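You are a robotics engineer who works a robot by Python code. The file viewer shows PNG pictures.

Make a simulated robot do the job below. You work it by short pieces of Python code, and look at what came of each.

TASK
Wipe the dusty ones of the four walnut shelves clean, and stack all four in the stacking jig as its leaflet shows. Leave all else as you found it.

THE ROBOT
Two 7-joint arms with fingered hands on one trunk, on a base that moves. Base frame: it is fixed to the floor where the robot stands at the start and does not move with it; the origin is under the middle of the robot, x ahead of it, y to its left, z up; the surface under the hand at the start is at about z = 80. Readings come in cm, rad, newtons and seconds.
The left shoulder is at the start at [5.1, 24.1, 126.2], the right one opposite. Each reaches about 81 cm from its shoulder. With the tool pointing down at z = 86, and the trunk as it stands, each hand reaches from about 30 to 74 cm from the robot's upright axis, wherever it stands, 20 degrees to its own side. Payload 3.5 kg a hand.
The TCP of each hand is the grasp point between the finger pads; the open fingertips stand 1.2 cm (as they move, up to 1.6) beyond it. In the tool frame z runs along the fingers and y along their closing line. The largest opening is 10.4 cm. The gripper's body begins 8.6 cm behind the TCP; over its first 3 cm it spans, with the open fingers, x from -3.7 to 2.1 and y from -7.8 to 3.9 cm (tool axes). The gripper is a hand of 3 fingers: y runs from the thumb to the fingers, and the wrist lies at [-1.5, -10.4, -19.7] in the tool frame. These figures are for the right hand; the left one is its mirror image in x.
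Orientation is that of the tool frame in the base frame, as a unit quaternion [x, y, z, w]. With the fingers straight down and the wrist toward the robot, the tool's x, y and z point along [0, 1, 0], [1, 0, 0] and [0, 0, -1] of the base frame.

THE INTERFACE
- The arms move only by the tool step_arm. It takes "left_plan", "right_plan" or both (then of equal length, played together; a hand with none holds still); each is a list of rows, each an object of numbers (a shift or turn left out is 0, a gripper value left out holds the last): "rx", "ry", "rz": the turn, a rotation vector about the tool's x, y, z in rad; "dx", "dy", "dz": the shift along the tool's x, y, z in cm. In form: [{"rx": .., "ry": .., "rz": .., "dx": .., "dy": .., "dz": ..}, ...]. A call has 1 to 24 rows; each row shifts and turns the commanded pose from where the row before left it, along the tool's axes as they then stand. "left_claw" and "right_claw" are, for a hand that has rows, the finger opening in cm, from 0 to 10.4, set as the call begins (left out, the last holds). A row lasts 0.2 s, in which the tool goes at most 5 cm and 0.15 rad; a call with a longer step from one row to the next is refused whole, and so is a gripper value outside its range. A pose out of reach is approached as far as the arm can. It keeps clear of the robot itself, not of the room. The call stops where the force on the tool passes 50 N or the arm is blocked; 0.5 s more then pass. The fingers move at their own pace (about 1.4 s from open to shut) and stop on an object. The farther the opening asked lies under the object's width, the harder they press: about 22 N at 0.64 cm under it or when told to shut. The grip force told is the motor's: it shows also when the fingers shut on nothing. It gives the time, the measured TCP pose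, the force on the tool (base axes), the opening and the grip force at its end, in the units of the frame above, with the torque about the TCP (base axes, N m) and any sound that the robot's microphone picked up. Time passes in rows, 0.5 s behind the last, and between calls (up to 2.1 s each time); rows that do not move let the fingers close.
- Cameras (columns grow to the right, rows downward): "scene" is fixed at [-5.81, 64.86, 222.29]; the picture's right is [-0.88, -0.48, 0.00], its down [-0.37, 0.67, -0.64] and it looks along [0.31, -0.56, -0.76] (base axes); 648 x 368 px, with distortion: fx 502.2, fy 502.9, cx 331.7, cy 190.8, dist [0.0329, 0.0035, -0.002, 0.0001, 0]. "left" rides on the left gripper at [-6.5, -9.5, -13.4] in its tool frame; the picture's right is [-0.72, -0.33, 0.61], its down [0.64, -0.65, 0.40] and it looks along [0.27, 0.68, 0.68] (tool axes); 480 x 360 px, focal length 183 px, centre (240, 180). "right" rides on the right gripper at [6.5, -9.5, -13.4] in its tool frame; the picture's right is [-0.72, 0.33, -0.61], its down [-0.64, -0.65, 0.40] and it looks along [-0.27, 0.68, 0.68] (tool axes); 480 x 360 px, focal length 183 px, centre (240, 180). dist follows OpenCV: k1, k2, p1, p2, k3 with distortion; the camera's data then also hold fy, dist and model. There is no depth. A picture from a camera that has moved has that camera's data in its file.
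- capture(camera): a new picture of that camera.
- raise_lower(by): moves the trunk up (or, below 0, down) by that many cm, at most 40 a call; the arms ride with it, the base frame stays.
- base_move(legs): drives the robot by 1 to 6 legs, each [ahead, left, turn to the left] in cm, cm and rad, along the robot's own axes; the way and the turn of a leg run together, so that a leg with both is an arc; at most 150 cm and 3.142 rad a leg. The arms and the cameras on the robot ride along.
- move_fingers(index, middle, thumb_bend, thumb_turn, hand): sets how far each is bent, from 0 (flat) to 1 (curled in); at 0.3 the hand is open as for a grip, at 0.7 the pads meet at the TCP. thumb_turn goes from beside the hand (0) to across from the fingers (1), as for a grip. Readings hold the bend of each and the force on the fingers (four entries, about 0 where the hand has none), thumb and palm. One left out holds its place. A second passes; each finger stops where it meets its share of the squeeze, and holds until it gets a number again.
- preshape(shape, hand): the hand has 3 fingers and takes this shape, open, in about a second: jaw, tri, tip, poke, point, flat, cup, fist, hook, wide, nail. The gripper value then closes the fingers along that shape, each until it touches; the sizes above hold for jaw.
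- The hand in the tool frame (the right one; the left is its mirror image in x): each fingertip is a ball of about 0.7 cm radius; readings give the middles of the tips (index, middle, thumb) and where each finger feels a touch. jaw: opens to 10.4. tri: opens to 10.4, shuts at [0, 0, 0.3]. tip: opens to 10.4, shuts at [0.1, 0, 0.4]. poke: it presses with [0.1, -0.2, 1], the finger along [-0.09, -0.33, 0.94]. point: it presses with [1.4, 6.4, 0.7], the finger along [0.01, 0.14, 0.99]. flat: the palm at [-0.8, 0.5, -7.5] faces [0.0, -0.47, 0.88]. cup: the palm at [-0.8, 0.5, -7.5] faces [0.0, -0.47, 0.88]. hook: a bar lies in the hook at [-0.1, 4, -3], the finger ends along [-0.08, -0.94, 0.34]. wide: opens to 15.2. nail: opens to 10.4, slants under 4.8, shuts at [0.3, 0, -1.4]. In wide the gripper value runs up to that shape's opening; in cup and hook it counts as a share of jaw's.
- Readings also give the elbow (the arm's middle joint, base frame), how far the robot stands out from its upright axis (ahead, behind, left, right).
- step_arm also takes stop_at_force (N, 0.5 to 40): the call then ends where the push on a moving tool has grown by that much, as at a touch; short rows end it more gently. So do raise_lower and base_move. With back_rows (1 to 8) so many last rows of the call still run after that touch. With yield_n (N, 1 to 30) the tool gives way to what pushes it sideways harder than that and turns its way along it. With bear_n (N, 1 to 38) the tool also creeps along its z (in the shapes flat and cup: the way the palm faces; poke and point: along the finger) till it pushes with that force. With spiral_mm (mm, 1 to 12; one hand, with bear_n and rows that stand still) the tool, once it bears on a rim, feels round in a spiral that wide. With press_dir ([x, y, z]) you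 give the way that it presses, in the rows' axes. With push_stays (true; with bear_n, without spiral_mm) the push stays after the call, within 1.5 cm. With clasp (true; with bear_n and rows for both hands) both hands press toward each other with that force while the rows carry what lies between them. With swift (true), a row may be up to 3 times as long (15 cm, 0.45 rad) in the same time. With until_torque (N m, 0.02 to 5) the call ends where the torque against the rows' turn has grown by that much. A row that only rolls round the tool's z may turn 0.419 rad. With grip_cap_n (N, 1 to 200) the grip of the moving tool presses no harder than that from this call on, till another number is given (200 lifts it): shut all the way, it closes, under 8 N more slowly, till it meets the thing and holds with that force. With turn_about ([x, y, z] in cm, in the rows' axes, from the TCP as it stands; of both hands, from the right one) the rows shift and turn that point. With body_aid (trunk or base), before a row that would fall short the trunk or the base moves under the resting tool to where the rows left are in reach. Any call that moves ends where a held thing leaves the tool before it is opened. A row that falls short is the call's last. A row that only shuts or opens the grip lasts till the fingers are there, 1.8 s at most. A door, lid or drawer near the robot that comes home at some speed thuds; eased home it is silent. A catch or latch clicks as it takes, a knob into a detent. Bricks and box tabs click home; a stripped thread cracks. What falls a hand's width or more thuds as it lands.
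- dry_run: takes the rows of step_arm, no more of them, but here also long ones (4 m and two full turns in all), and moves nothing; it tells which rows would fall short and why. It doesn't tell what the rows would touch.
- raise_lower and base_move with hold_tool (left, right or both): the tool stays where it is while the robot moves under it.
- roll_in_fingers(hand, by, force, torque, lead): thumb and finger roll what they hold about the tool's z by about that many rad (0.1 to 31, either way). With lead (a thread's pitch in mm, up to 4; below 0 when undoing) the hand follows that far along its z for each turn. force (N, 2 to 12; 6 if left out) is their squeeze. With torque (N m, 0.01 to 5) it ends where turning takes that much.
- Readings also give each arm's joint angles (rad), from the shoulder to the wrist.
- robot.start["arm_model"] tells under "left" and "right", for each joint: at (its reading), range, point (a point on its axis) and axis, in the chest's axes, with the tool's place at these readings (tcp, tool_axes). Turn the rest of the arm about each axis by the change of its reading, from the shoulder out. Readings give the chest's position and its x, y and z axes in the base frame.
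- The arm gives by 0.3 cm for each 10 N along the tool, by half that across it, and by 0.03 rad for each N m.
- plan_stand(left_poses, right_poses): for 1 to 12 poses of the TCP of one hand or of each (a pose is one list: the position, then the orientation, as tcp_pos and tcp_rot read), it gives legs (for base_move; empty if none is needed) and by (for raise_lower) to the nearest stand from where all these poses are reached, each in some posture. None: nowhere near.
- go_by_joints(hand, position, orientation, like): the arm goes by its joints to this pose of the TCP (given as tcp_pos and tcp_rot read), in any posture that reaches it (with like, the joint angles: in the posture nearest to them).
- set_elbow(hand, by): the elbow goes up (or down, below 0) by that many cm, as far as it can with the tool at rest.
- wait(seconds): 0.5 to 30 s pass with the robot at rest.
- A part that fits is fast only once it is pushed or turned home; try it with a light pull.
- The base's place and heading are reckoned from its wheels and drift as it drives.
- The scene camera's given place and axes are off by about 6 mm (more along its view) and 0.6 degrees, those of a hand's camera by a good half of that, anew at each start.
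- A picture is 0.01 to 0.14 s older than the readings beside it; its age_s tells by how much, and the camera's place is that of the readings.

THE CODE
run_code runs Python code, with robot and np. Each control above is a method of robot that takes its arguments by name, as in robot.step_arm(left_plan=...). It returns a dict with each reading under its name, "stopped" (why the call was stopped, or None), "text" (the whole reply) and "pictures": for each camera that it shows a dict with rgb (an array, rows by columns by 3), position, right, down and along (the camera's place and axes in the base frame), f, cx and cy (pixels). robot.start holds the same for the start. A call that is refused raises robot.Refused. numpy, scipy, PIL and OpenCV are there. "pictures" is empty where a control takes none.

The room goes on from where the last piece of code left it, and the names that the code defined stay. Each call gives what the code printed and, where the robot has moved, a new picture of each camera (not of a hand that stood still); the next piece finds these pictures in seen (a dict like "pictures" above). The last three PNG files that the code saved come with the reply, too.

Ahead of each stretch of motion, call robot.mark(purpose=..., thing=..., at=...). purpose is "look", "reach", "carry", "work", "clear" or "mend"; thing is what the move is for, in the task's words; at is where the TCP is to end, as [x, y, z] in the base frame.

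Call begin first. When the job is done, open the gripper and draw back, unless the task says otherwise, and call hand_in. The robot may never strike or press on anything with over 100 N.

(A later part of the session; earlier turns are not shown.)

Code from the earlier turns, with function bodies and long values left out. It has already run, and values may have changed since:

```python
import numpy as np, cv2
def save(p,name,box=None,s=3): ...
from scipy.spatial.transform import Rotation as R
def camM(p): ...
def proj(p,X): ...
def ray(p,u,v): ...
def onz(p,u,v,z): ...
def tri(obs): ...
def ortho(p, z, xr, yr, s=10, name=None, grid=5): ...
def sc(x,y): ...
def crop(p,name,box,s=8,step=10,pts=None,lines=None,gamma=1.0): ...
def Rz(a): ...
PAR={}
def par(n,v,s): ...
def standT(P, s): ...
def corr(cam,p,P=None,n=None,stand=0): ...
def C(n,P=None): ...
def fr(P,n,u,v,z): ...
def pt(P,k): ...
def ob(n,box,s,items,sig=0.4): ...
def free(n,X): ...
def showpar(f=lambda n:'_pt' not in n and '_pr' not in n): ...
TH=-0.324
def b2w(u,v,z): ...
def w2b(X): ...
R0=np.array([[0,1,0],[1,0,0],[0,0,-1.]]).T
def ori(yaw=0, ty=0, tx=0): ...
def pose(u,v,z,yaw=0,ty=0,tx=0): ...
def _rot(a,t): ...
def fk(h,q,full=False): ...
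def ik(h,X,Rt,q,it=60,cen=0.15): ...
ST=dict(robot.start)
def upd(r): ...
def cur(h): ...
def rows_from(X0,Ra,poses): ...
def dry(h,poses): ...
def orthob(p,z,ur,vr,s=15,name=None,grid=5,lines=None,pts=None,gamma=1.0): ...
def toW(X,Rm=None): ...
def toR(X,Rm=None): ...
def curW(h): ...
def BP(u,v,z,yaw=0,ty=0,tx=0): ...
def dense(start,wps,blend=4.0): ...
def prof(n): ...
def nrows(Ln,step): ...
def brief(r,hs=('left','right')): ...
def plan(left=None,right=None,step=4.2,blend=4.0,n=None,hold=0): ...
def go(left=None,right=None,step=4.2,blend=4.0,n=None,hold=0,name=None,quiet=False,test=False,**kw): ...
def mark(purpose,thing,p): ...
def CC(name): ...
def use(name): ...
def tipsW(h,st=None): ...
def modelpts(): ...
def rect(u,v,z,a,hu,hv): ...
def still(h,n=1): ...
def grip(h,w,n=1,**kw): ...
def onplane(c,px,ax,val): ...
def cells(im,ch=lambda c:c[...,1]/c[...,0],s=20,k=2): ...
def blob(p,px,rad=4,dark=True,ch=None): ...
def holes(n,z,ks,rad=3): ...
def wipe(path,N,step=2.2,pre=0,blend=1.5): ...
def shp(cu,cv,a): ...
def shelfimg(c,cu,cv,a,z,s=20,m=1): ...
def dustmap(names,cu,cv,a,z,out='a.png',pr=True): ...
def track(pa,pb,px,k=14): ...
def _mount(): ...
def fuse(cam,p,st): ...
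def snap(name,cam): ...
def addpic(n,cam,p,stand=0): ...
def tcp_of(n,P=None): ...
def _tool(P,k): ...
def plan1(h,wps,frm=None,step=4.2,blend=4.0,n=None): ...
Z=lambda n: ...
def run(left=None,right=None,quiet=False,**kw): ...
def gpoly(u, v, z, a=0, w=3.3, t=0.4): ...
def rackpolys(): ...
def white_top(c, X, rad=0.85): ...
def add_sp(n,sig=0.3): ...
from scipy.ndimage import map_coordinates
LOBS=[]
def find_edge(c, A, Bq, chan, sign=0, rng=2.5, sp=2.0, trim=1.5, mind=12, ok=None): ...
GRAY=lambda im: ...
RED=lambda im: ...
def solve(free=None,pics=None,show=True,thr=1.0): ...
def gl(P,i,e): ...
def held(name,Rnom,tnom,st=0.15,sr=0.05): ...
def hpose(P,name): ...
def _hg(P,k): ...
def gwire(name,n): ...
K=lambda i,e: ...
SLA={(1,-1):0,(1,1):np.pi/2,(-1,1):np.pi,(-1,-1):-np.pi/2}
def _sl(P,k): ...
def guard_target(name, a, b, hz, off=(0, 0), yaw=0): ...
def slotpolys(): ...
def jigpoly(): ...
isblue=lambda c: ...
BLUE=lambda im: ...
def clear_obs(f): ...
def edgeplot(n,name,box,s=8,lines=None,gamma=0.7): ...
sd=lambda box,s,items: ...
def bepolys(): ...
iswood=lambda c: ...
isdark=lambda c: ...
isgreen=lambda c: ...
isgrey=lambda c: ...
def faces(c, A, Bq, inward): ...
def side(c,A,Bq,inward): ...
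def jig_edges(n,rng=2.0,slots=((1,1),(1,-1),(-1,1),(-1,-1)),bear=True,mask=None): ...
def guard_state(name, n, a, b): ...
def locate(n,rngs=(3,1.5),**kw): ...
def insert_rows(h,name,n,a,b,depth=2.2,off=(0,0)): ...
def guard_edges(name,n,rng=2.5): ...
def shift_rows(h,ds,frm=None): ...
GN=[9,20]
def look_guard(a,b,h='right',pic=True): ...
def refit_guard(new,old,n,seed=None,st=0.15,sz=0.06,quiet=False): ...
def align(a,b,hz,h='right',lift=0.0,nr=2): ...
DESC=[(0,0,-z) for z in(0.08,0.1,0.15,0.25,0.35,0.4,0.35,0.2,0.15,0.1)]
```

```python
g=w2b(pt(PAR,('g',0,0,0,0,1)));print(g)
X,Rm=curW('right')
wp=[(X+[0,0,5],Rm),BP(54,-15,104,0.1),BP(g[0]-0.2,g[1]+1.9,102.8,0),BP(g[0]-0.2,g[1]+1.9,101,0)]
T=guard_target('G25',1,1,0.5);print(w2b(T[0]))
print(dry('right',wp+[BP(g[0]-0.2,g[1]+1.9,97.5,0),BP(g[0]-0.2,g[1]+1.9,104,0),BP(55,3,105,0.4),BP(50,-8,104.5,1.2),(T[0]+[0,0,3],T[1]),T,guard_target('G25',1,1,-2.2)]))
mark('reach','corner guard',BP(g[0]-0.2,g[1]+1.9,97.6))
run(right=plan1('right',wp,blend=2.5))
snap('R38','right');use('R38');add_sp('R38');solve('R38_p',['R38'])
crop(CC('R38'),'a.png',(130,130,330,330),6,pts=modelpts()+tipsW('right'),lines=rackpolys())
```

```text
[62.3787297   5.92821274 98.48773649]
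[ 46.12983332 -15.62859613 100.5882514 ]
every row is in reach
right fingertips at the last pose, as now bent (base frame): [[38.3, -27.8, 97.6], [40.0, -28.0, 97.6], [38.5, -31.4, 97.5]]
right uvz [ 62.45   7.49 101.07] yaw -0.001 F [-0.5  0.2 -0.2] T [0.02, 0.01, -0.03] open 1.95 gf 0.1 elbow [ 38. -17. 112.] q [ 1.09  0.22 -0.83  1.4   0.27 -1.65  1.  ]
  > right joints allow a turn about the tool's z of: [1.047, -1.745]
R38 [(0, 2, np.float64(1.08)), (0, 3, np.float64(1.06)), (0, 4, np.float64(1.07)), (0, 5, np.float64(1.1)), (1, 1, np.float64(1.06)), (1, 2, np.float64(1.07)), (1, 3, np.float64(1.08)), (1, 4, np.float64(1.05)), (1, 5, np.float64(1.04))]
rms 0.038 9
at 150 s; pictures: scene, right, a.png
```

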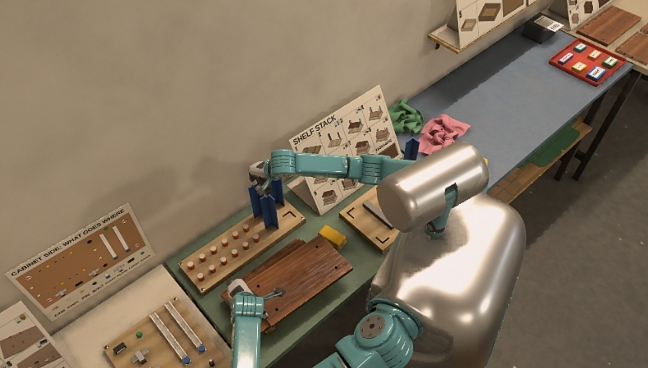

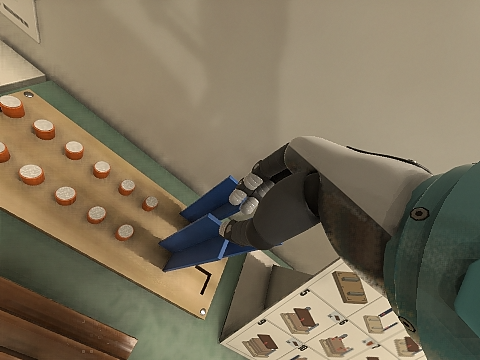

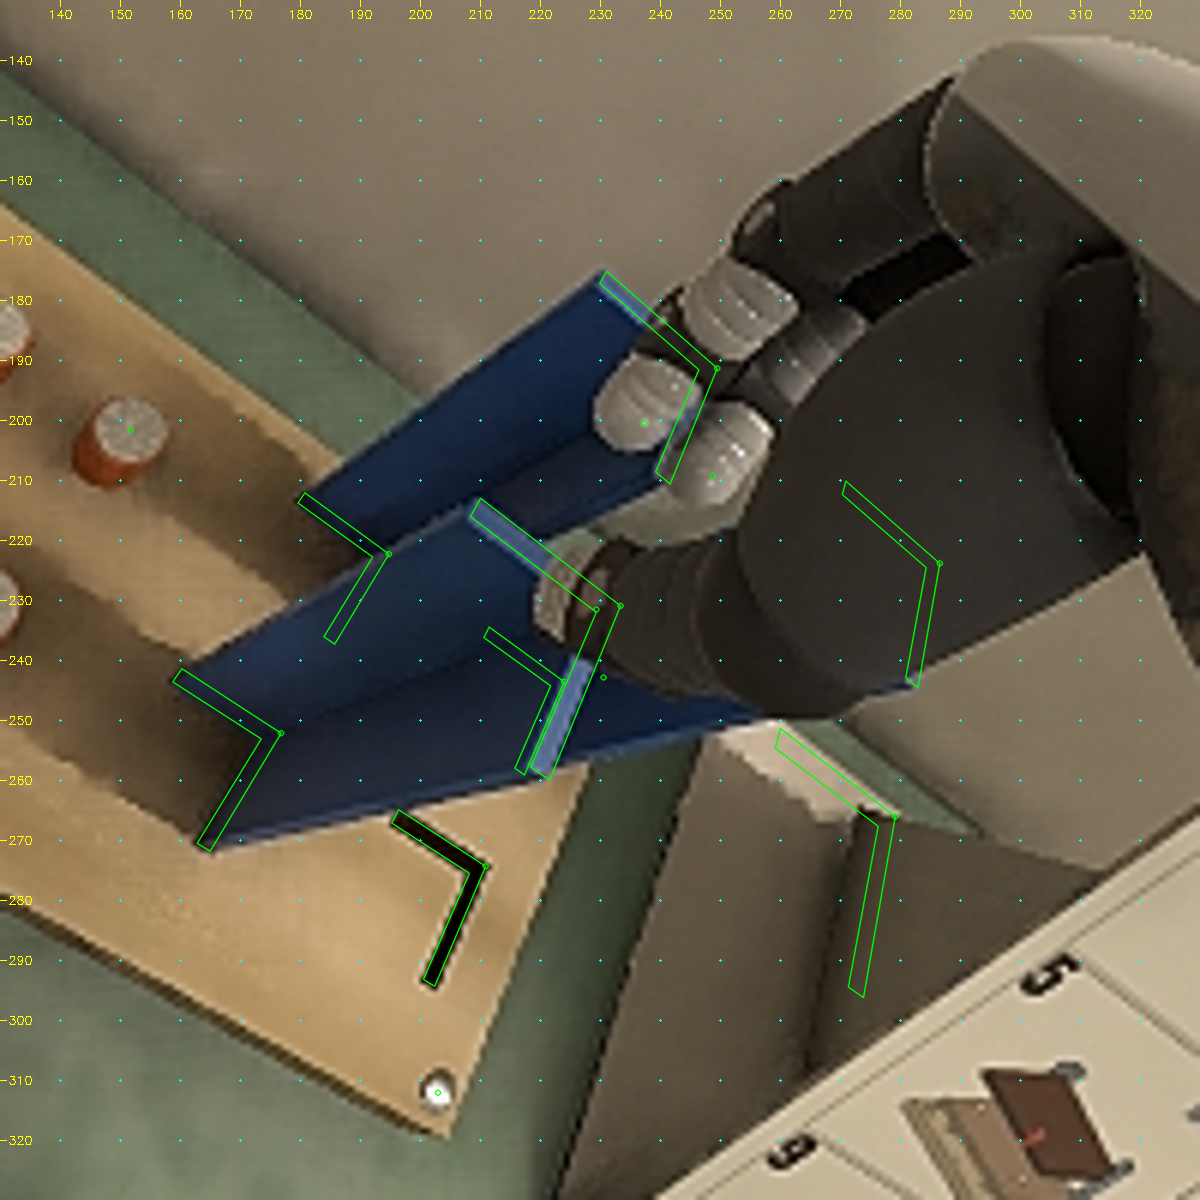

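```python
print(w2b(tcp_of('R38')[0]))
run(right=plan1('right',[BP(g[0]-0.12,g[1]+1.95,97.7,PAR['pb_a']-TH)],frm=tcp_of('R38'),step=1.5))
grip('right',0,2,grip_cap_n=8)
for i in range(4):
    upd(robot.wait(seconds=0.8));print(ST['right_finger forces'],ST['right_bend'],ST['right_touch'])
```

```text
[ 62.51444981   7.61780599 101.03372479]
right uvz [62.1   7.81 97.84] yaw -0.001 F [ 0.6 -0.1  0.1] T [0.01, 0.02, -0.01] open 1.95 gf 0.0 elbow [ 38. -17. 110.] q [ 1.05  0.22 -0.86  1.36  0.27 -1.58  1.03]
  > right joints allow a turn about the tool's z of: [1.047, -1.745]
right uvz [62.07  7.83 97.75] yaw -0.001 F [0.3 0.7 0.4] T [-0.02, 0.01, -0.01] open 0.09 gf 7.6 elbow [ 38. -17. 110.] q [ 1.05  0.22 -0.86  1.36  0.27 -1.58  1.03]
  > right joints allow a turn about the tool's z of: [1.047, -1.745]
  tips [[0.47, 0.76, 0.43], [-1.09, 0.77, 0.47], [-0.02, -0.91, 0.32]] ff [4.4, 3.7, 0.0, 0.0, 7.9, 0.0]
[4.4, 3.7, 0.1, 0.0, 8.0, 0.0] [0.7, 0.7, 0.69, 1.0] [[0.63, 0.17, 0.37], [-1.12, 0.17, 0.32], [-0.02, -0.45, 0.35]]
[4.3, 3.6, 0.1, 0.1, 8.0, 0.0] [0.7, 0.7, 0.69, 1.0] [[0.62, 0.19, 0.37], [-1.12, 0.09, 0.42], [0.01, -0.3, 0.33]]
[3.8, 3.4, 0.0, 0.0, 7.2, 0.1] [0.7, 0.7, 0.69, 1.0] [[0.69, 0.17, 0.39], [-1.03, 0.07, 0.44], [0.04, -0.31, 0.32]]
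[3.8, 3.5, 0.0, 0.0, 7.3, 0.0] [0.7, 0.7, 0.69, 1.0] [[0.51, 0.22, 0.33], [-1.07, 0.06, 0.41], [-0.02, -0.25, 0.3]]
at 160 s; pictures: scene, right
```

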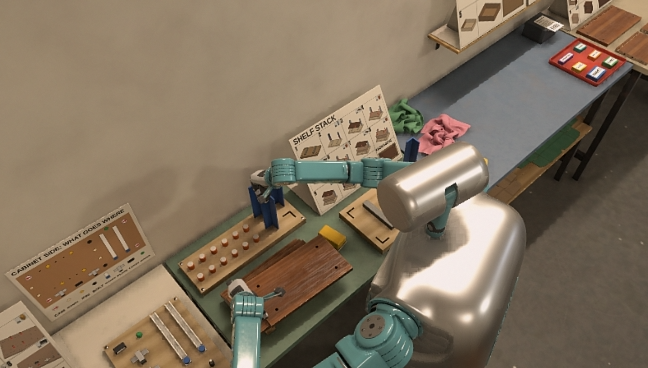

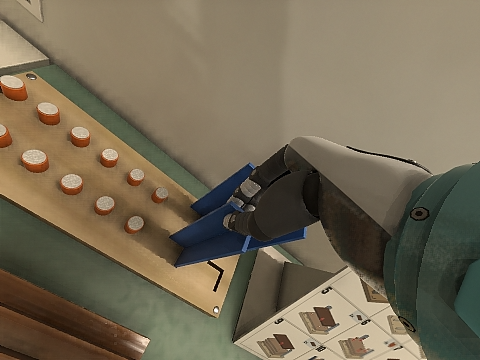

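```python
held('G26',R.from_rotvec([0.05,0,0.06]).as_matrix()@R0.T,[-1.95,0.0,-0.75]);GN[0]=26;GN[1]=38
T=guard_target('G26',1,1,0.9)
X,Rm=curW('right')
mark('carry','corner guard',guard_target('G26',1,1,-2.2))
rows=shift_rows('right',[(0,0,0.5),(0,0,0.9),(0,0,1.3)])+plan1('right',[(X+[0,0,6.3],Rm),BP(56,2,104.3,0.4),BP(50.5,-8,104.3,1.15),(T[0]+[0,0,2.8],T[1]),T],frm=(X+[0,0,2.7],Rm),blend=2.5,step=3.8)
print(len(rows));run(right=rows)
snap('R39','right');locate('R39',(4,2.5,1.5),slots=((1,1),(-1,1),(-1,-1)))
crop(CC('R39'),'a.png',(130,160,290,300),8,gamma=0.7,lines=gwire('G26','R39')+slotpolys()+jigpoly())
```

```text
19
right uvz [ 46.11 -15.29 100.82] yaw 1.618 F [ 0.2  0.1 -0.1] T [-0.01, 0.02, -0.01] open 0.03 gf 7.5 elbow [ 27. -45. 115.] q [ 0.41  1.17 -0.28  1.98  1.74 -1.28 -0.82]
  > right joints allow a turn about the tool's z of: [1.92, -2.793]
R39 {'sl': 53, 'jc': 20, 'be': 13} tcp [ 46.23 -15.5  100.78]
at 165 s; pictures: scene, right, a.png
```

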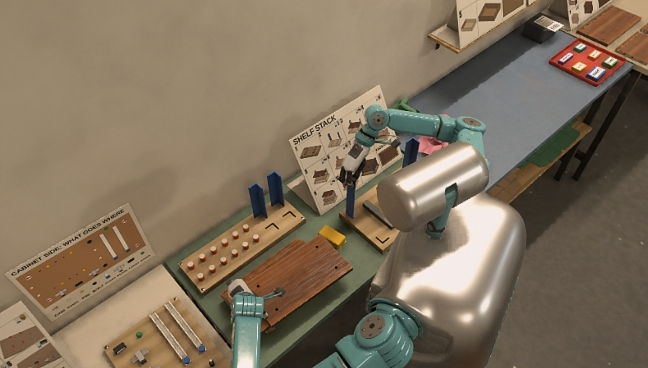

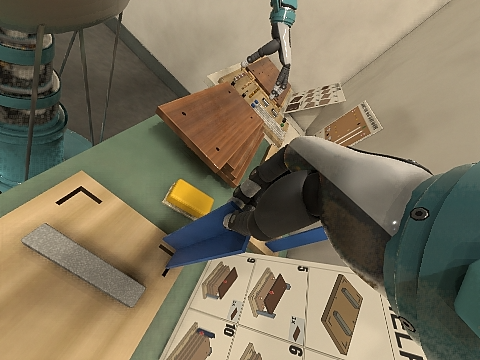

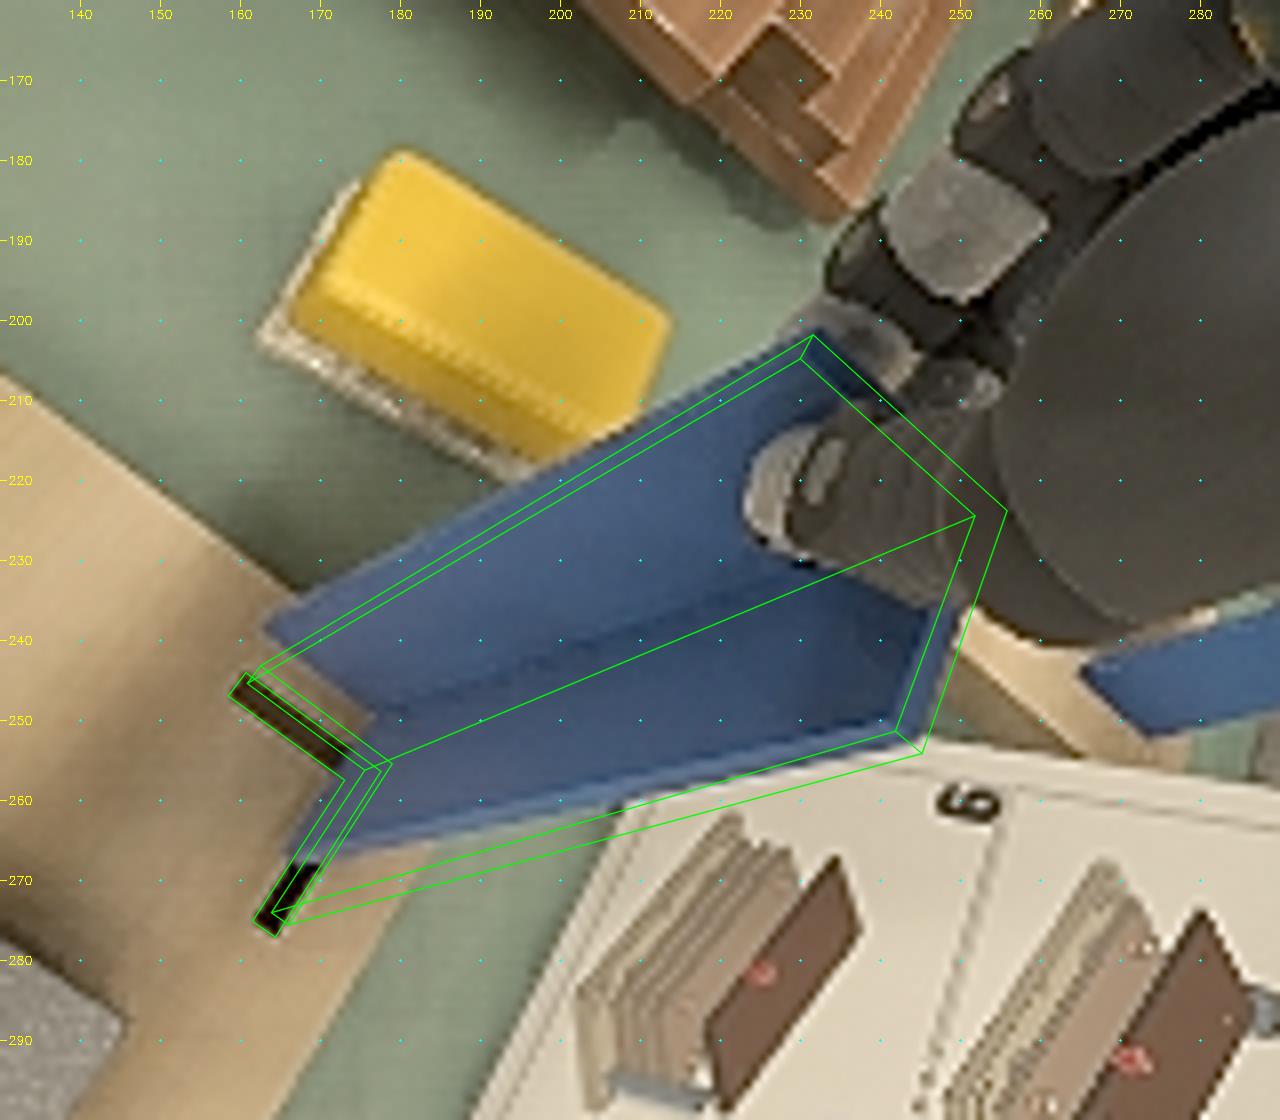

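```python
refit_guard('G27','G26','R39',sd((130,160),8,[((2,1),(262,627)),((3,1),(378,716)),((4,1),(283,855)),((5,1),(300,865)),((1,0),(818,326)),((5,0),(925,738))]),sz=0.1)
GN[0]=27;GN[1]=39;guard_state('G27','R39',1,1)
gn,n=look_guard(1,1,pic=False)
gn,n=align(1,1,0.25,nr=4)
```

```text
G27 90 top [-1.9   0.11 -0.75] foot [-1.52  0.04 17.24] rot [0.005 0.021 0.053]
foot corner [0.93 0.5  0.87] end1 [0.92 0.5  0.93] end5 [0.93 0.5  0.71] rot [ 0.019 -0.046  0.001]
R40 {'sl': 49, 'jc': 19, 'be': 13} tcp [ 46.21 -15.5  100.78]
G28 90 top [-1.91  0.12 -0.76] foot [-1.54 -0.05 17.24] rot [0.01  0.02  0.055]
foot corner [0.84 0.48 0.87] end1 [0.84 0.48 0.93] end5 [0.84 0.49 0.74] rot [ 0.018 -0.041 -0.002]
[0.7, 0.7, 0.7, 1.0] [4.2, 3.0, 0.0, 0.0, 7.2, 0.0]
R41 {'sl': 38, 'jc': 19, 'be': 13} tcp [ 46.41 -15.65 100.13]
G29 95 top [-1.9   0.11 -0.75] foot [-1.43 -0.13 17.24] rot [0.014 0.026 0.06 ]
foot corner [-0.1   0.11  0.22] end1 [-0.1   0.1   0.25] end5 [-0.1   0.11  0.24] rot [ 0.007  0.005 -0.   ]
[0.7, 0.7, 0.7, 1.0] [4.2, 3.0, 0.0, 0.0, 7.2, 0.0]
at 169 s; pictures: scene, right, a.png
```

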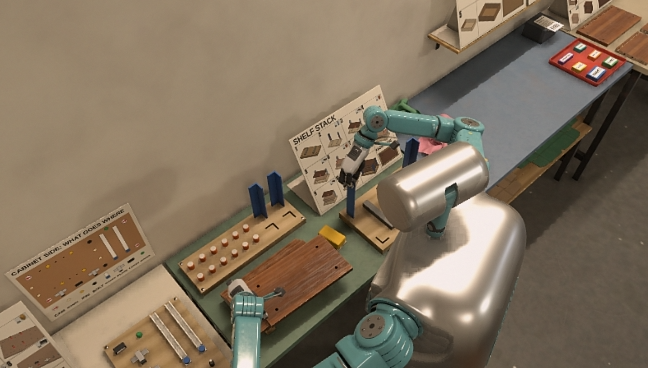

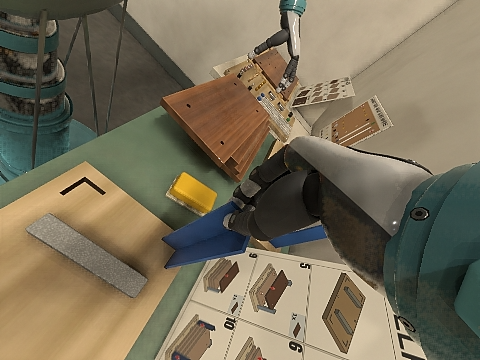

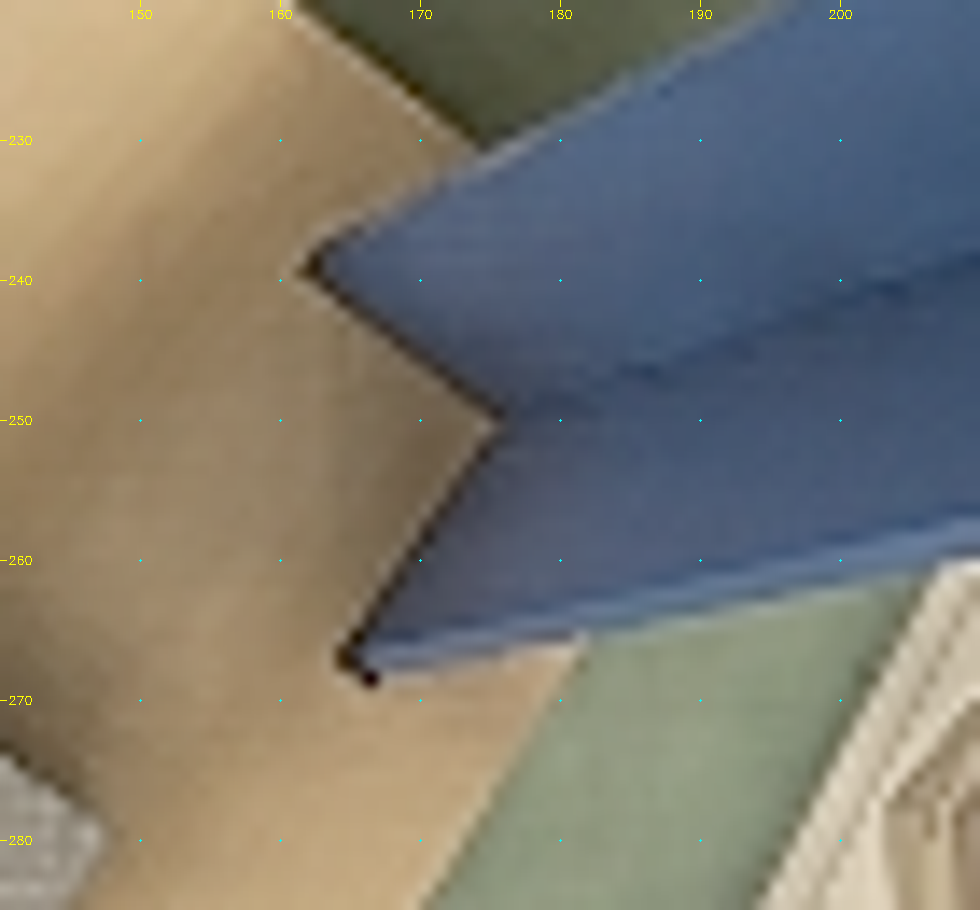

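```python
def foot_err(a,b,h='right'):
    name=f'G{GN[0]}';n=h[0].upper()+str(GN[1])
    Q=Rz(PAR['jig_a']+SLA[(a,b)]);m=(PAR['sl_w']-PAR['g_t'])/2;o=pt(PAR,('sl',a,b,0))+Q@np.array([-m,m,0])
    return np.mean([pt(PAR,('hg',name,n,i,1))-o-Q@gl(PAR,i,0) for i in(0,1,5)],0)
def nudge(a,b,hz,h='right'):
    e=foot_err(a,b,h);d=w2b(-e+[0,0,hz]);print('nudge',d.round(2))
    run(**{h:shift_rows(h,[d,(0,0,0)])},quiet=True);return look_guard(a,b,h)
gn,n=nudge(1,1,0.12)
```

```text
nudge [ 0.11  0.1  -0.12]
R42 {'sl': 42, 'jc': 20, 'be': 11} tcp [ 46.52 -15.58 100.01]
G30 92 top [-1.93  0.11 -0.73] foot [-1.4  -0.19 17.26] rot [0.018 0.029 0.064]
foot corner [-0.08  0.04  0.09] end1 [-0.06  0.04  0.12] end5 [-0.08  0.06  0.11] rot [ 0.011  0.008 -0.005]
[0.7, 0.7, 0.7, 1.0] [4.2, 3.0, 0.1, 0.0, 7.3, 0.0]
at 172 s; pictures: scene, a.png
```

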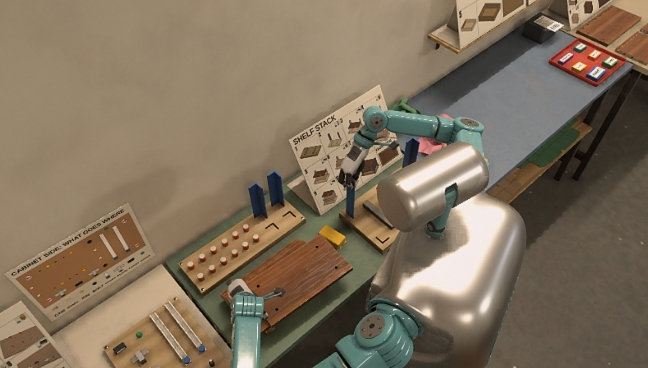

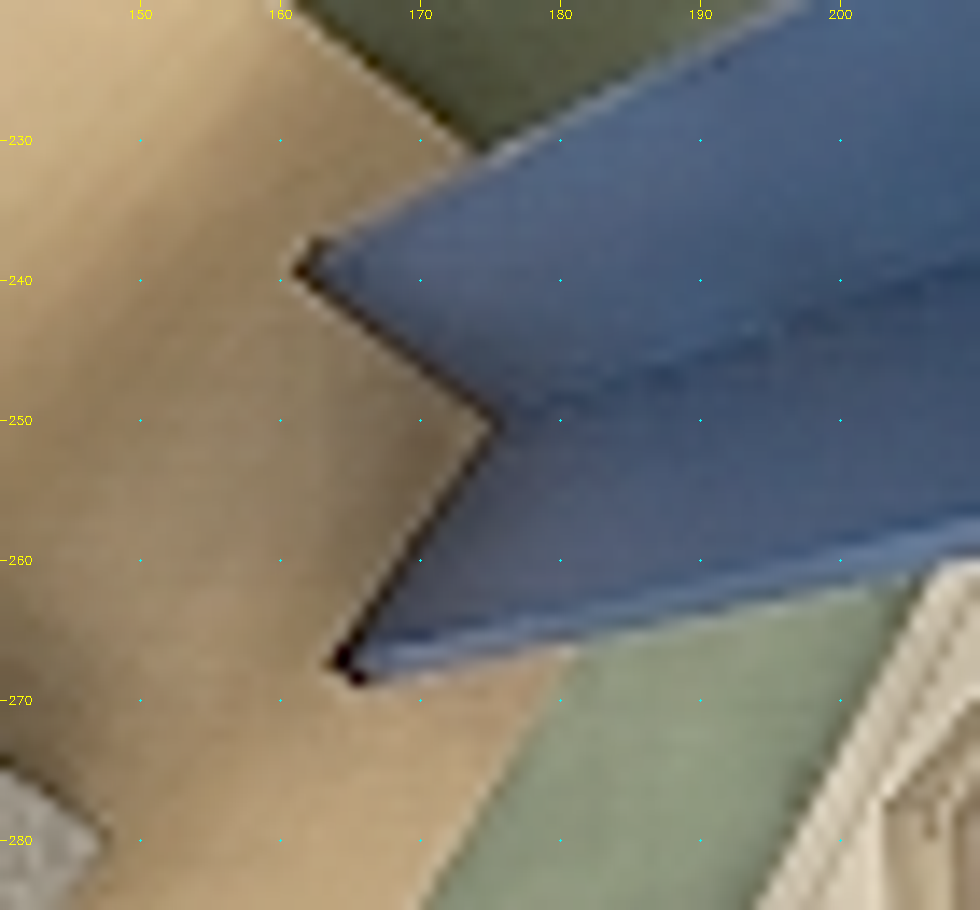

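```python
mark('work','corner guard',guard_target(gn,1,1,-2.2))
r=run(right=shift_rows('right',[(0.03,0.07,0)]+DESC+[(0,0,-0.12)]*4),stop_at_force=2.5)
gn,n=look_guard(1,1)
```

```text
STOPPED: stopped in row 5 (right hand): the force on the tool changed by as much as was asked; the commanded pose now lies on the row's line, as far along as the tool got
right uvz [ 46.33 -15.37  99.89] yaw 1.626 F [-1.4 -0.5  1.1] T [0.02, 0.01, -0.02] open 0.03 gf 8.0 elbow [ 28. -45. 115.] q [ 0.44  1.15 -0.32  1.99  1.68 -1.3  -0.8 ]
  > right joints allow a turn about the tool's z of: [1.92, -2.793]
  > stopped in row 5 (right hand): the force on the tool changed by as much as was asked; the commanded pose now lies on the row's line, as far along as the tool got
R43 {'sl': 44, 'jc': 19, 'be': 12} tcp [ 46.53 -15.44  99.96]
G31 93 top [-1.93  0.14 -0.73] foot [-1.4  -0.3  17.26] rot [0.025 0.029 0.062]
foot corner [-0.05  0.03  0.03] end1 [-0.04  0.03  0.06] end5 [-0.05  0.04  0.08] rot [ 0.01   0.015 -0.003]
[0.7, 0.7, 0.7, 1.0] [4.4, 3.2, 0.0, 0.0, 7.5, 0.1]
at 175 s; pictures: scene, a.png
```

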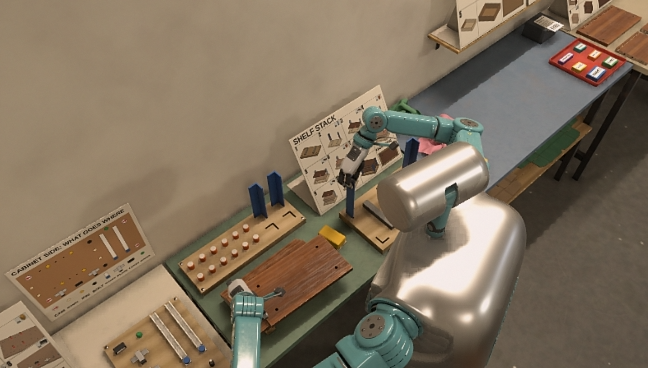

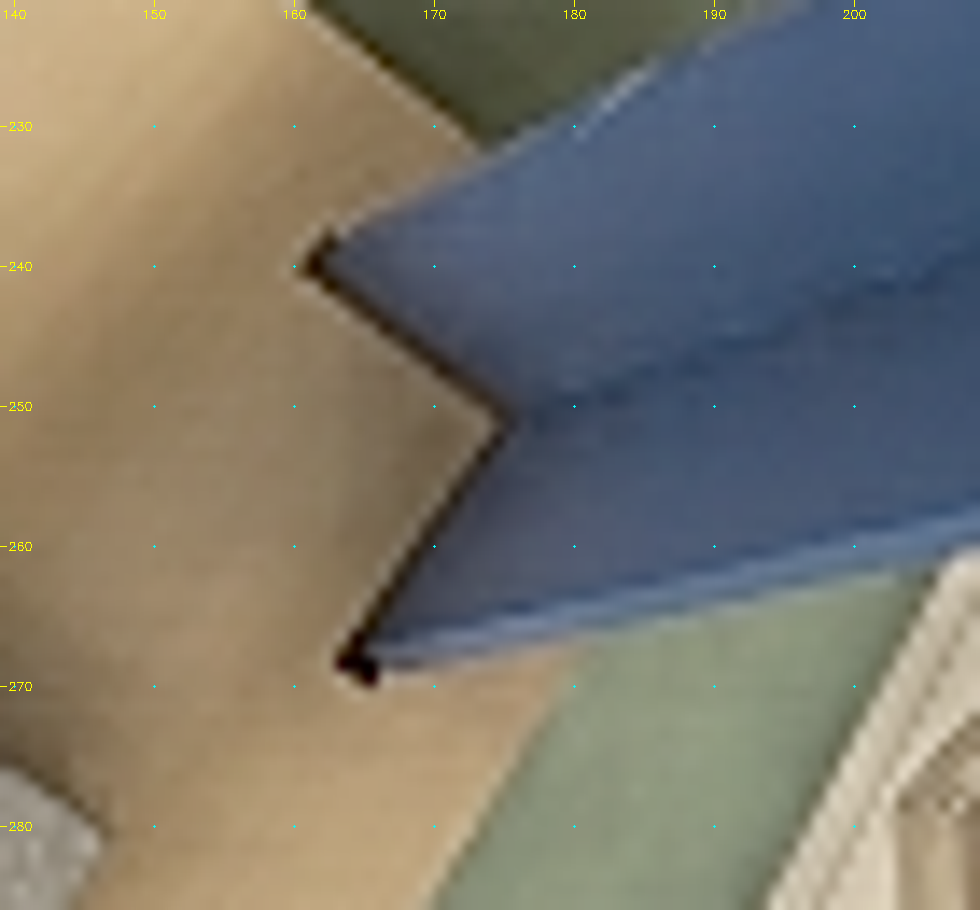

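```python
def margins(n,a,b):
    c=CC(n);im=np.asarray(c['rgb']).astype(float);out=[]
    for i in(2,3):
        A,Bq=pt(PAR,('sl',a,b,i)),pt(PAR,('sl',a,b,i+1));d=(Bq-A)/np.linalg.norm(Bq-A);inw=np.cross([0,0,1.],d)
        ws=np.arange(-0.7,0.71,0.02);res=[]
        for f0,f1 in((0.12,0.5),(0.5,0.88)):
            pr=np.zeros((len(ws),3))
            for f in np.linspace(f0,f1,10):
                q=proj(c,A+(Bq-A)*f+ws[:,None]*inw)
                pr+=np.stack([map_coordinates(im[...,k],[q[:,1]-0.5,q[:,0]-0.5],order=1) for k in range(3)],1)/10
            wood=pr[:8].mean(0);blue=pr[-8:].mean(0);dark=np.array([22,14,6.])
            Mx=np.stack([wood-dark,blue-dark],1);x=np.linalg.lstsq(Mx,(pr-dark).sum(0)*0.02,rcond=None)[0]
            res.append((round(1.42-x.sum(),3),round(x[0]-0.71,3)))
        out.append(res)
    return out
for n_,a,b in[('R31',1,-1),('R32',1,-1),('R33',1,-1),('R34',1,-1),('R35',1,-1),('R36',1,-1),('R41',1,1),('R42',1,1),('R43',1,1)]: print(n_,np.array(margins(n_,a,b)).tolist())
edgeplot('R43','a.png',(145,220,205,280),16,lines=slotpolys()+gwire(gn,n))
```

```text
R31 [[[0.192, -0.087], [0.332, -0.216]], [[0.407, -0.327], [0.305, -0.187]]]
R32 [[[0.206, -0.078], [0.37, -0.275]], [[0.389, -0.399], [0.442, -0.448]]]
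R33 [[[0.173, -0.073], [0.284, -0.202]], [[0.388, -0.373], [0.413, -0.389]]]
R34 [[[0.213, -0.104], [0.362, -0.251]], [[0.384, -0.356], [0.408, -0.364]]]
R35 [[[0.279, -0.08], [0.41, -0.196]], [[0.352, -0.247], [0.336, -0.243]]]
R36 [[[0.116, -0.102], [0.333, -0.234]], [[0.418, -0.373], [0.387, -0.238]]]
R41 [[[0.191, -0.018], [0.181, -0.007]], [[0.186, -0.053], [0.227, -0.08]]]
R42 [[[0.199, -0.024], [0.189, -0.012]], [[0.206, -0.045], [0.252, -0.064]]]
R43 [[[0.237, -0.004], [0.219, 0.011]], [[0.231, -0.043], [0.275, -0.065]]]
at 175 s; pictures: a.png
```

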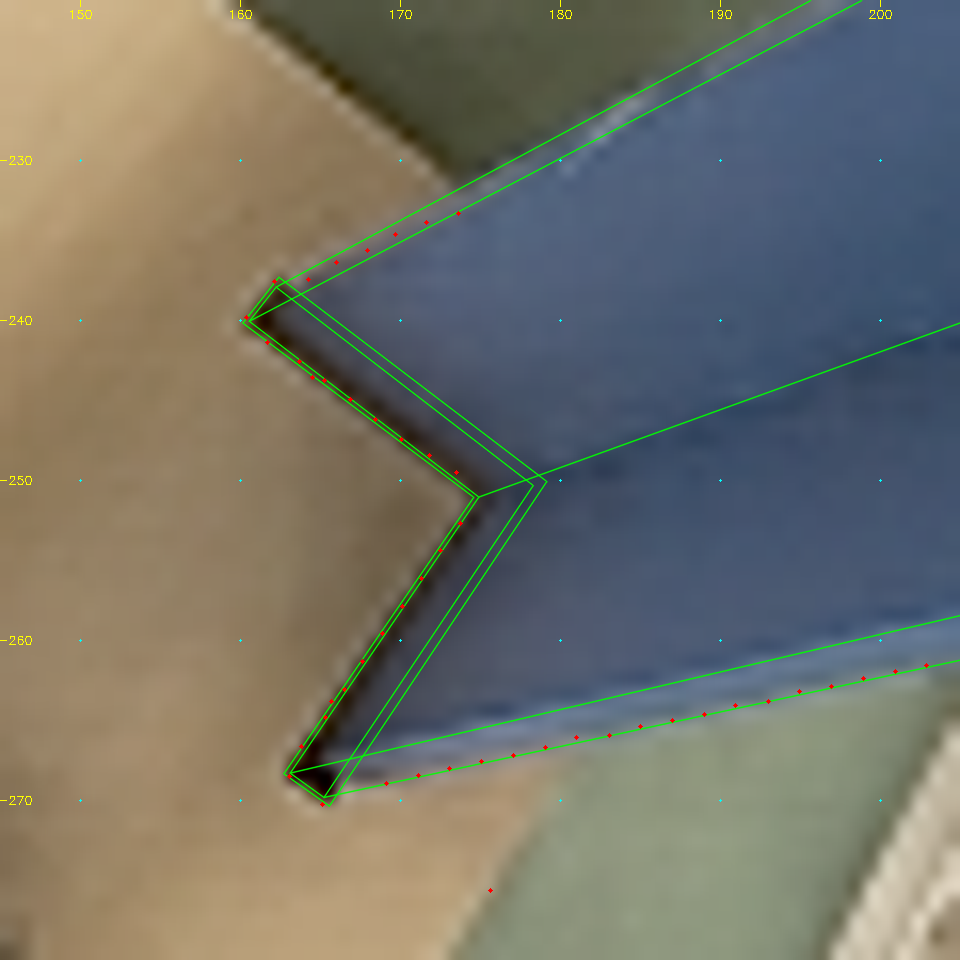

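```python
_ge3=guard_edges
def guard_edges(name,n,rng=2.5):
    cnt=_ge3(name,n,rng);c=CC(n);K=lambda i,e:('hg',name,n,i,e)
    for i in(2,3):
        a,b=K(i,1),K(i+1,1)
        A,Bq=pt(PAR,a),pt(PAR,b);s=side(c,A,Bq,pt(PAR,K(i,0))-A)
        gi=lambda c:c[2]-c[0]>-3
        e=find_edge(c,A,Bq,lambda im:im[...,2]-0.1*im[...,0],s,rng,1.2,1.5,14,(lambda c0,c1:gi(c1)) if s>0 else (lambda c0,c1:gi(c0)))
        if len(e)>=5:
            clear_obs(lambda o:o[0]==n and len(o)==5 and o[1]==a and o[2]==b);LOBS.append((n,a,b,e,0.15));cnt+=len(e)
    return cnt
for nw,od,n_,a,b in[('G21','G20','R32',1,-1),('G23','G22','R34',1,-1),('G24','G23','R35',1,-1),('G29','G28','R41',1,1),('G30','G29','R42',1,1),('G31','G30','R43',1,1)]:
    refit_guard(nw,od,n_,quiet=True);guard_state(nw,n_,a,b)
edgeplot('R43','a.png',(145,220,205,280),16,lines=slotpolys()+gwire(gn,n))
```

```text
foot corner [ 0.14  0.05 -0.01] end1 [ 0.16  0.05 -0.02] end5 [ 0.14  0.07 -0.02] rot [-0.001 -0.002 -0.006]
foot corner [0.12 0.01 0.1 ] end1 [0.09 0.01 0.11] end5 [ 0.12 -0.01  0.1 ] rot [ 0.002 -0.002  0.008]
foot corner [ 0.18 -0.07  0.05] end1 [ 0.14 -0.07  0.06] end5 [ 0.18 -0.1   0.05] rot [0.003 0.    0.011]
foot corner [ 0.1  -0.08  0.25] end1 [ 0.07 -0.08  0.23] end5 [ 0.1  -0.11  0.22] rot [-0.005 -0.006  0.009]
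foot corner [ 0.14 -0.13  0.11] end1 [ 0.1  -0.13  0.11] end5 [ 0.14 -0.16  0.1 ] rot [-0.001 -0.004  0.012]
foot corner [ 0.18 -0.14  0.07] end1 [ 0.14 -0.14  0.07] end5 [ 0.18 -0.18  0.08] rot [-0.002  0.002  0.012]
at 175 s; pictures: a.png
```

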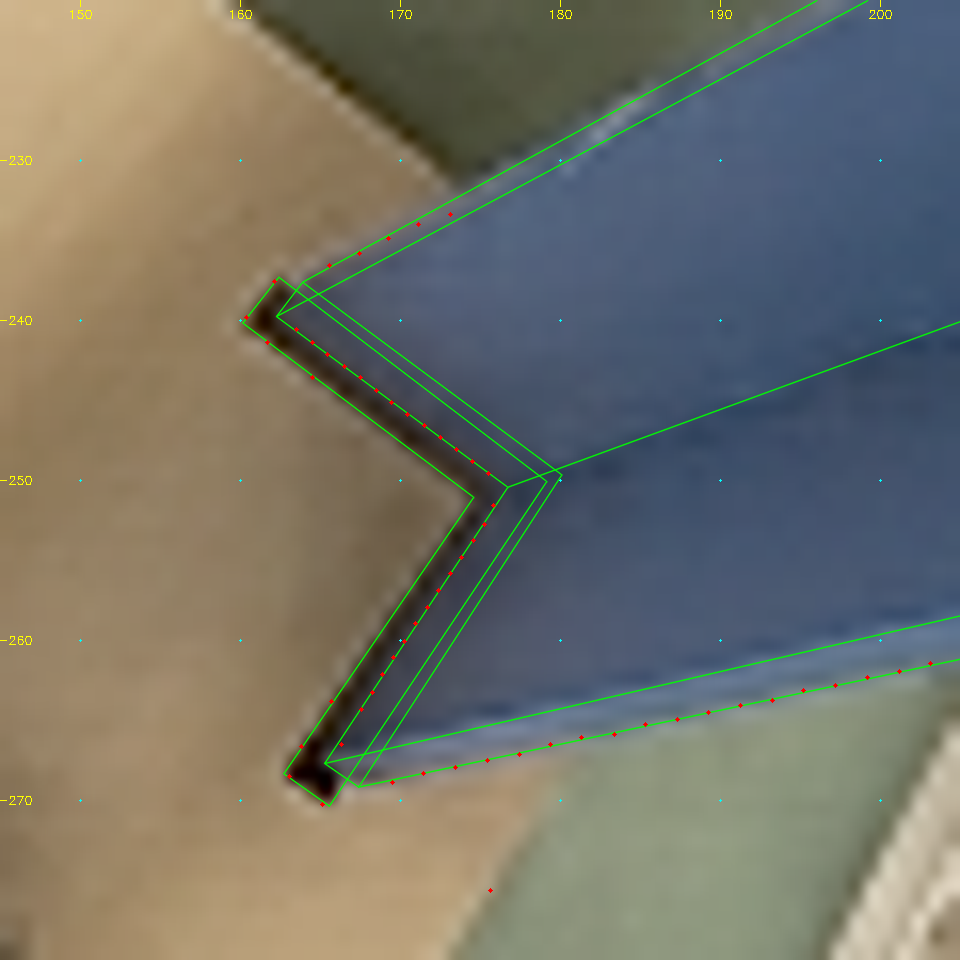

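```python
def mg(n,a,b): return [round(float(np.mean([w+o for w,o in r])),3) for r in margins(n,a,b)]
run(right=shift_rows('right',[(0,0,0.12),(-0.1,-0.13,0),(0,0,0)]),quiet=True)
gn,n=look_guard(1,1);print(mg(n,1,1))
```

```text
R44 {'sl': 38, 'jc': 19, 'be': 14} tcp [ 46.34 -15.57  99.96]
G32 126 top [-1.82  0.15 -0.77] foot [-1.68  0.1  17.23] rot [0.003 0.008 0.022]
foot corner [ 0.21 -0.06  0.06] end1 [ 0.08 -0.06  0.03] end5 [ 0.21 -0.18  0.04] rot [-0.011 -0.006  0.038]
[0.7, 0.7, 0.69, 1.0] [4.7, 3.4, 0.1, 0.1, 8.1, 0.1]
[0.066, 0.036]
at 178 s; pictures: scene, a.png
```

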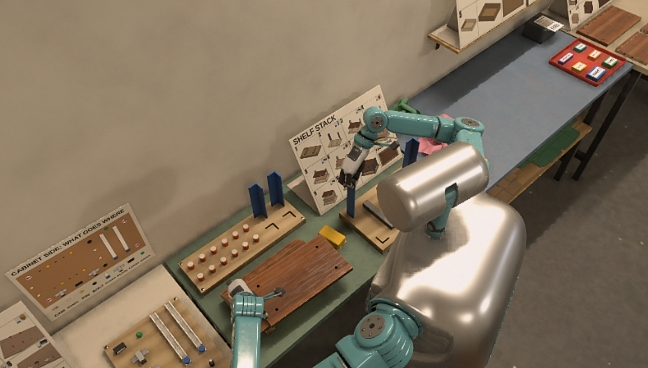

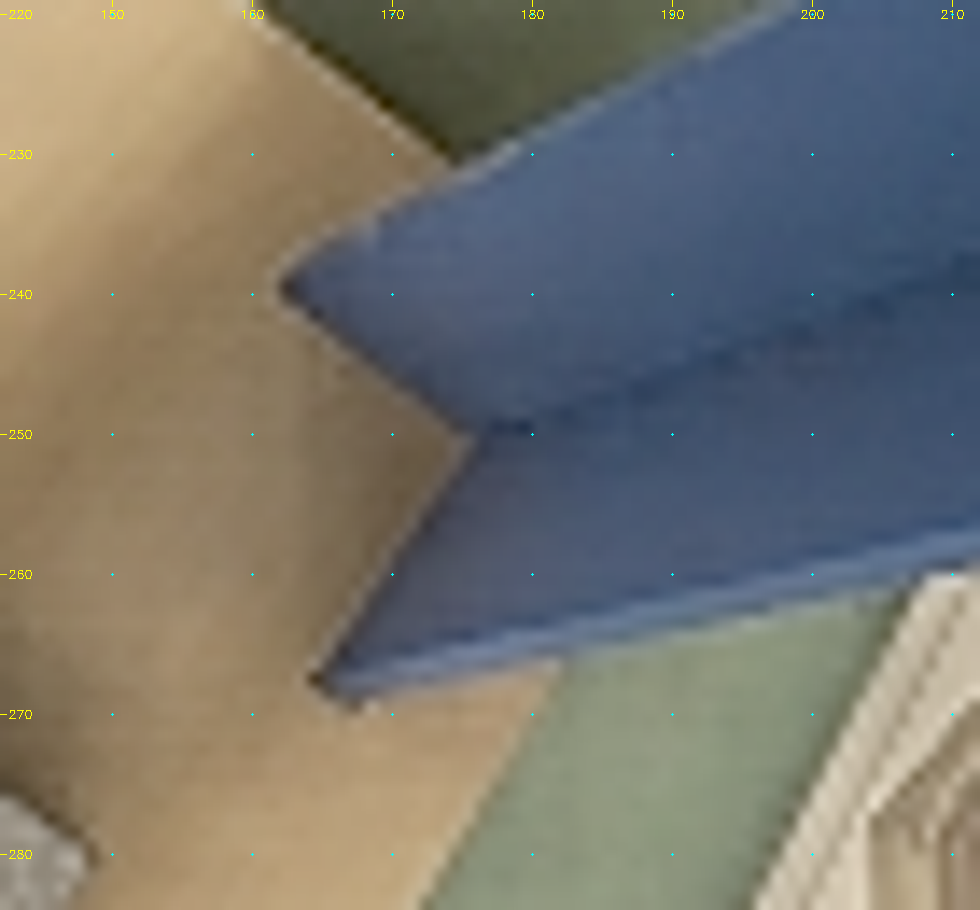

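```python
guard_edges=_ge3
refit_guard('G31','G30','R43');refit_guard('G32','G31','R44');guard_state('G32','R44',1,1)
run(right=shift_rows('right',[(0.08,0.04,0),(0,0,0)]),quiet=True)
gn,n=look_guard(1,1);print(mg(n,1,1))
```

```text
G31 93 top [-1.92  0.12 -0.75] foot [-1.39 -0.31 17.24] rot [0.025 0.028 0.063]
G32 96 top [-1.85  0.14 -0.71] foot [-1.45 -0.1  17.28] rot [0.014 0.022 0.027]
foot corner [-0.    0.16  0.  ] end1 [-0.11  0.16  0.01] end5 [-0.    0.05  0.02] rot [0.003 0.005 0.033]
R45 {'sl': 44, 'jc': 20, 'be': 13} tcp [ 46.43 -15.51 100.08]
G33 95 top [-1.91  0.16 -0.7 ] foot [-1.41 -0.26 17.28] rot [0.024 0.028 0.057]
foot corner [-0.07  0.09  0.13] end1 [-0.08  0.09  0.15] end5 [-0.07  0.08  0.17] rot [0.007 0.014 0.002]
[0.7, 0.7, 0.69, 1.0] [4.7, 3.3, 0.0, 0.0, 8.1, 0.0]
[0.192, 0.153]
at 181 s; pictures: scene, a.png
```

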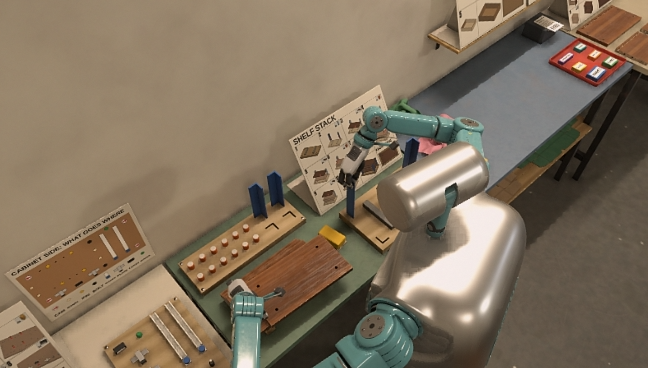

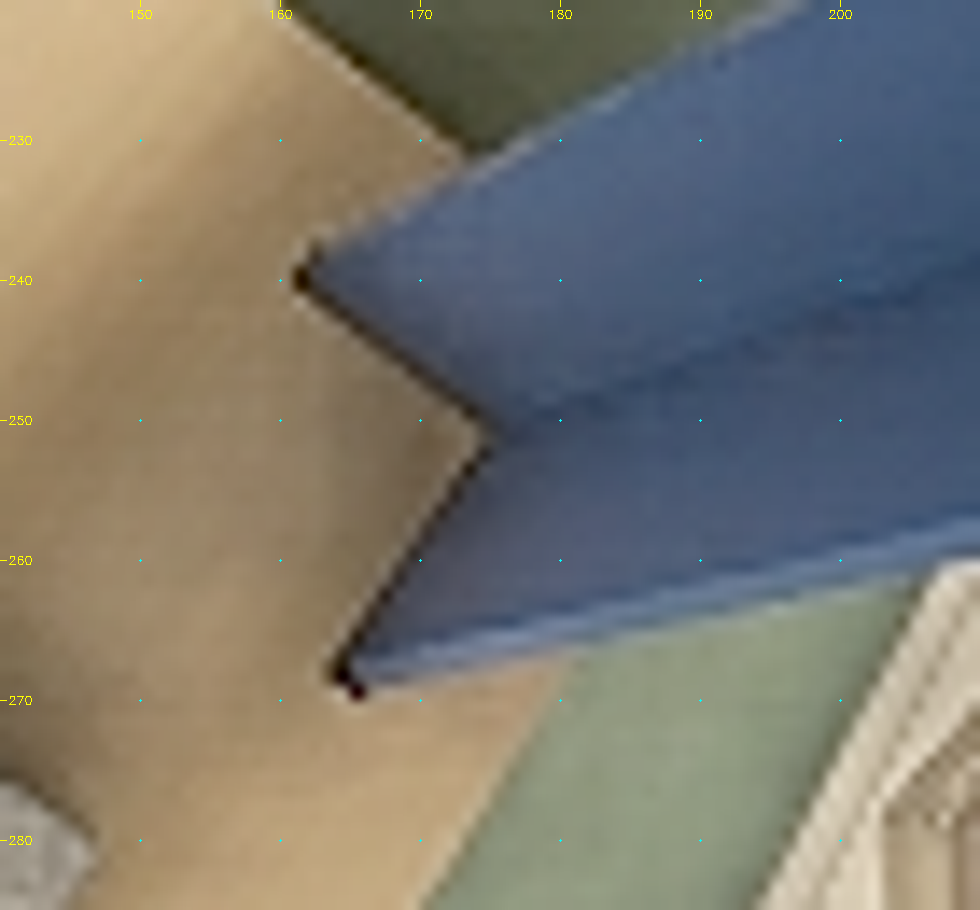

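```python
r=run(right=shift_rows('right',[(-0.03,-0.035,0)]+DESC+[(0,0,-0.12)]*4),stop_at_force=2.5)
gn,n=look_guard(1,1);print(mg(n,1,1))
```

```text
STOPPED: stopped in row 15 (right hand): the force on the tool changed by as much as was asked; the commanded pose now lies on the row's line, as far along as the tool got
right uvz [ 46.3  -15.5   97.76] yaw 1.624 F [ 0.1 -0.3  1. ] T [0.01, 0.02, -0.03] open 0.22 gf 7.4 elbow [ 28. -45. 114.] q [ 0.39  1.14 -0.34  1.97  1.65 -1.26 -0.84]
  > right joints allow a turn about the tool's z of: [1.92, -2.793]
  > stopped in row 15 (right hand): the force on the tool changed by as much as was asked; the commanded pose now lies on the row's line, as far along as the tool got
R46 {'sl': 40, 'jc': 21, 'be': 13} tcp [ 46.42 -15.58  97.73]
G34 79 top [-1.9   0.17 -0.73] foot [-1.53 -0.08 17.26] rot [0.014 0.021 0.023]
foot corner [ 0.04 -0.01 -2.19] end1 [-0.09 -0.01 -2.19] end5 [ 0.04 -0.13 -2.18] rot [0.001 0.005 0.037]
[0.7, 0.7, 0.68, 1.0] [5.0, 3.1, 0.0, 0.2, 8.2, 0.1]
[0.038, 0.066]
at 187 s; pictures: scene, right, a.png
```

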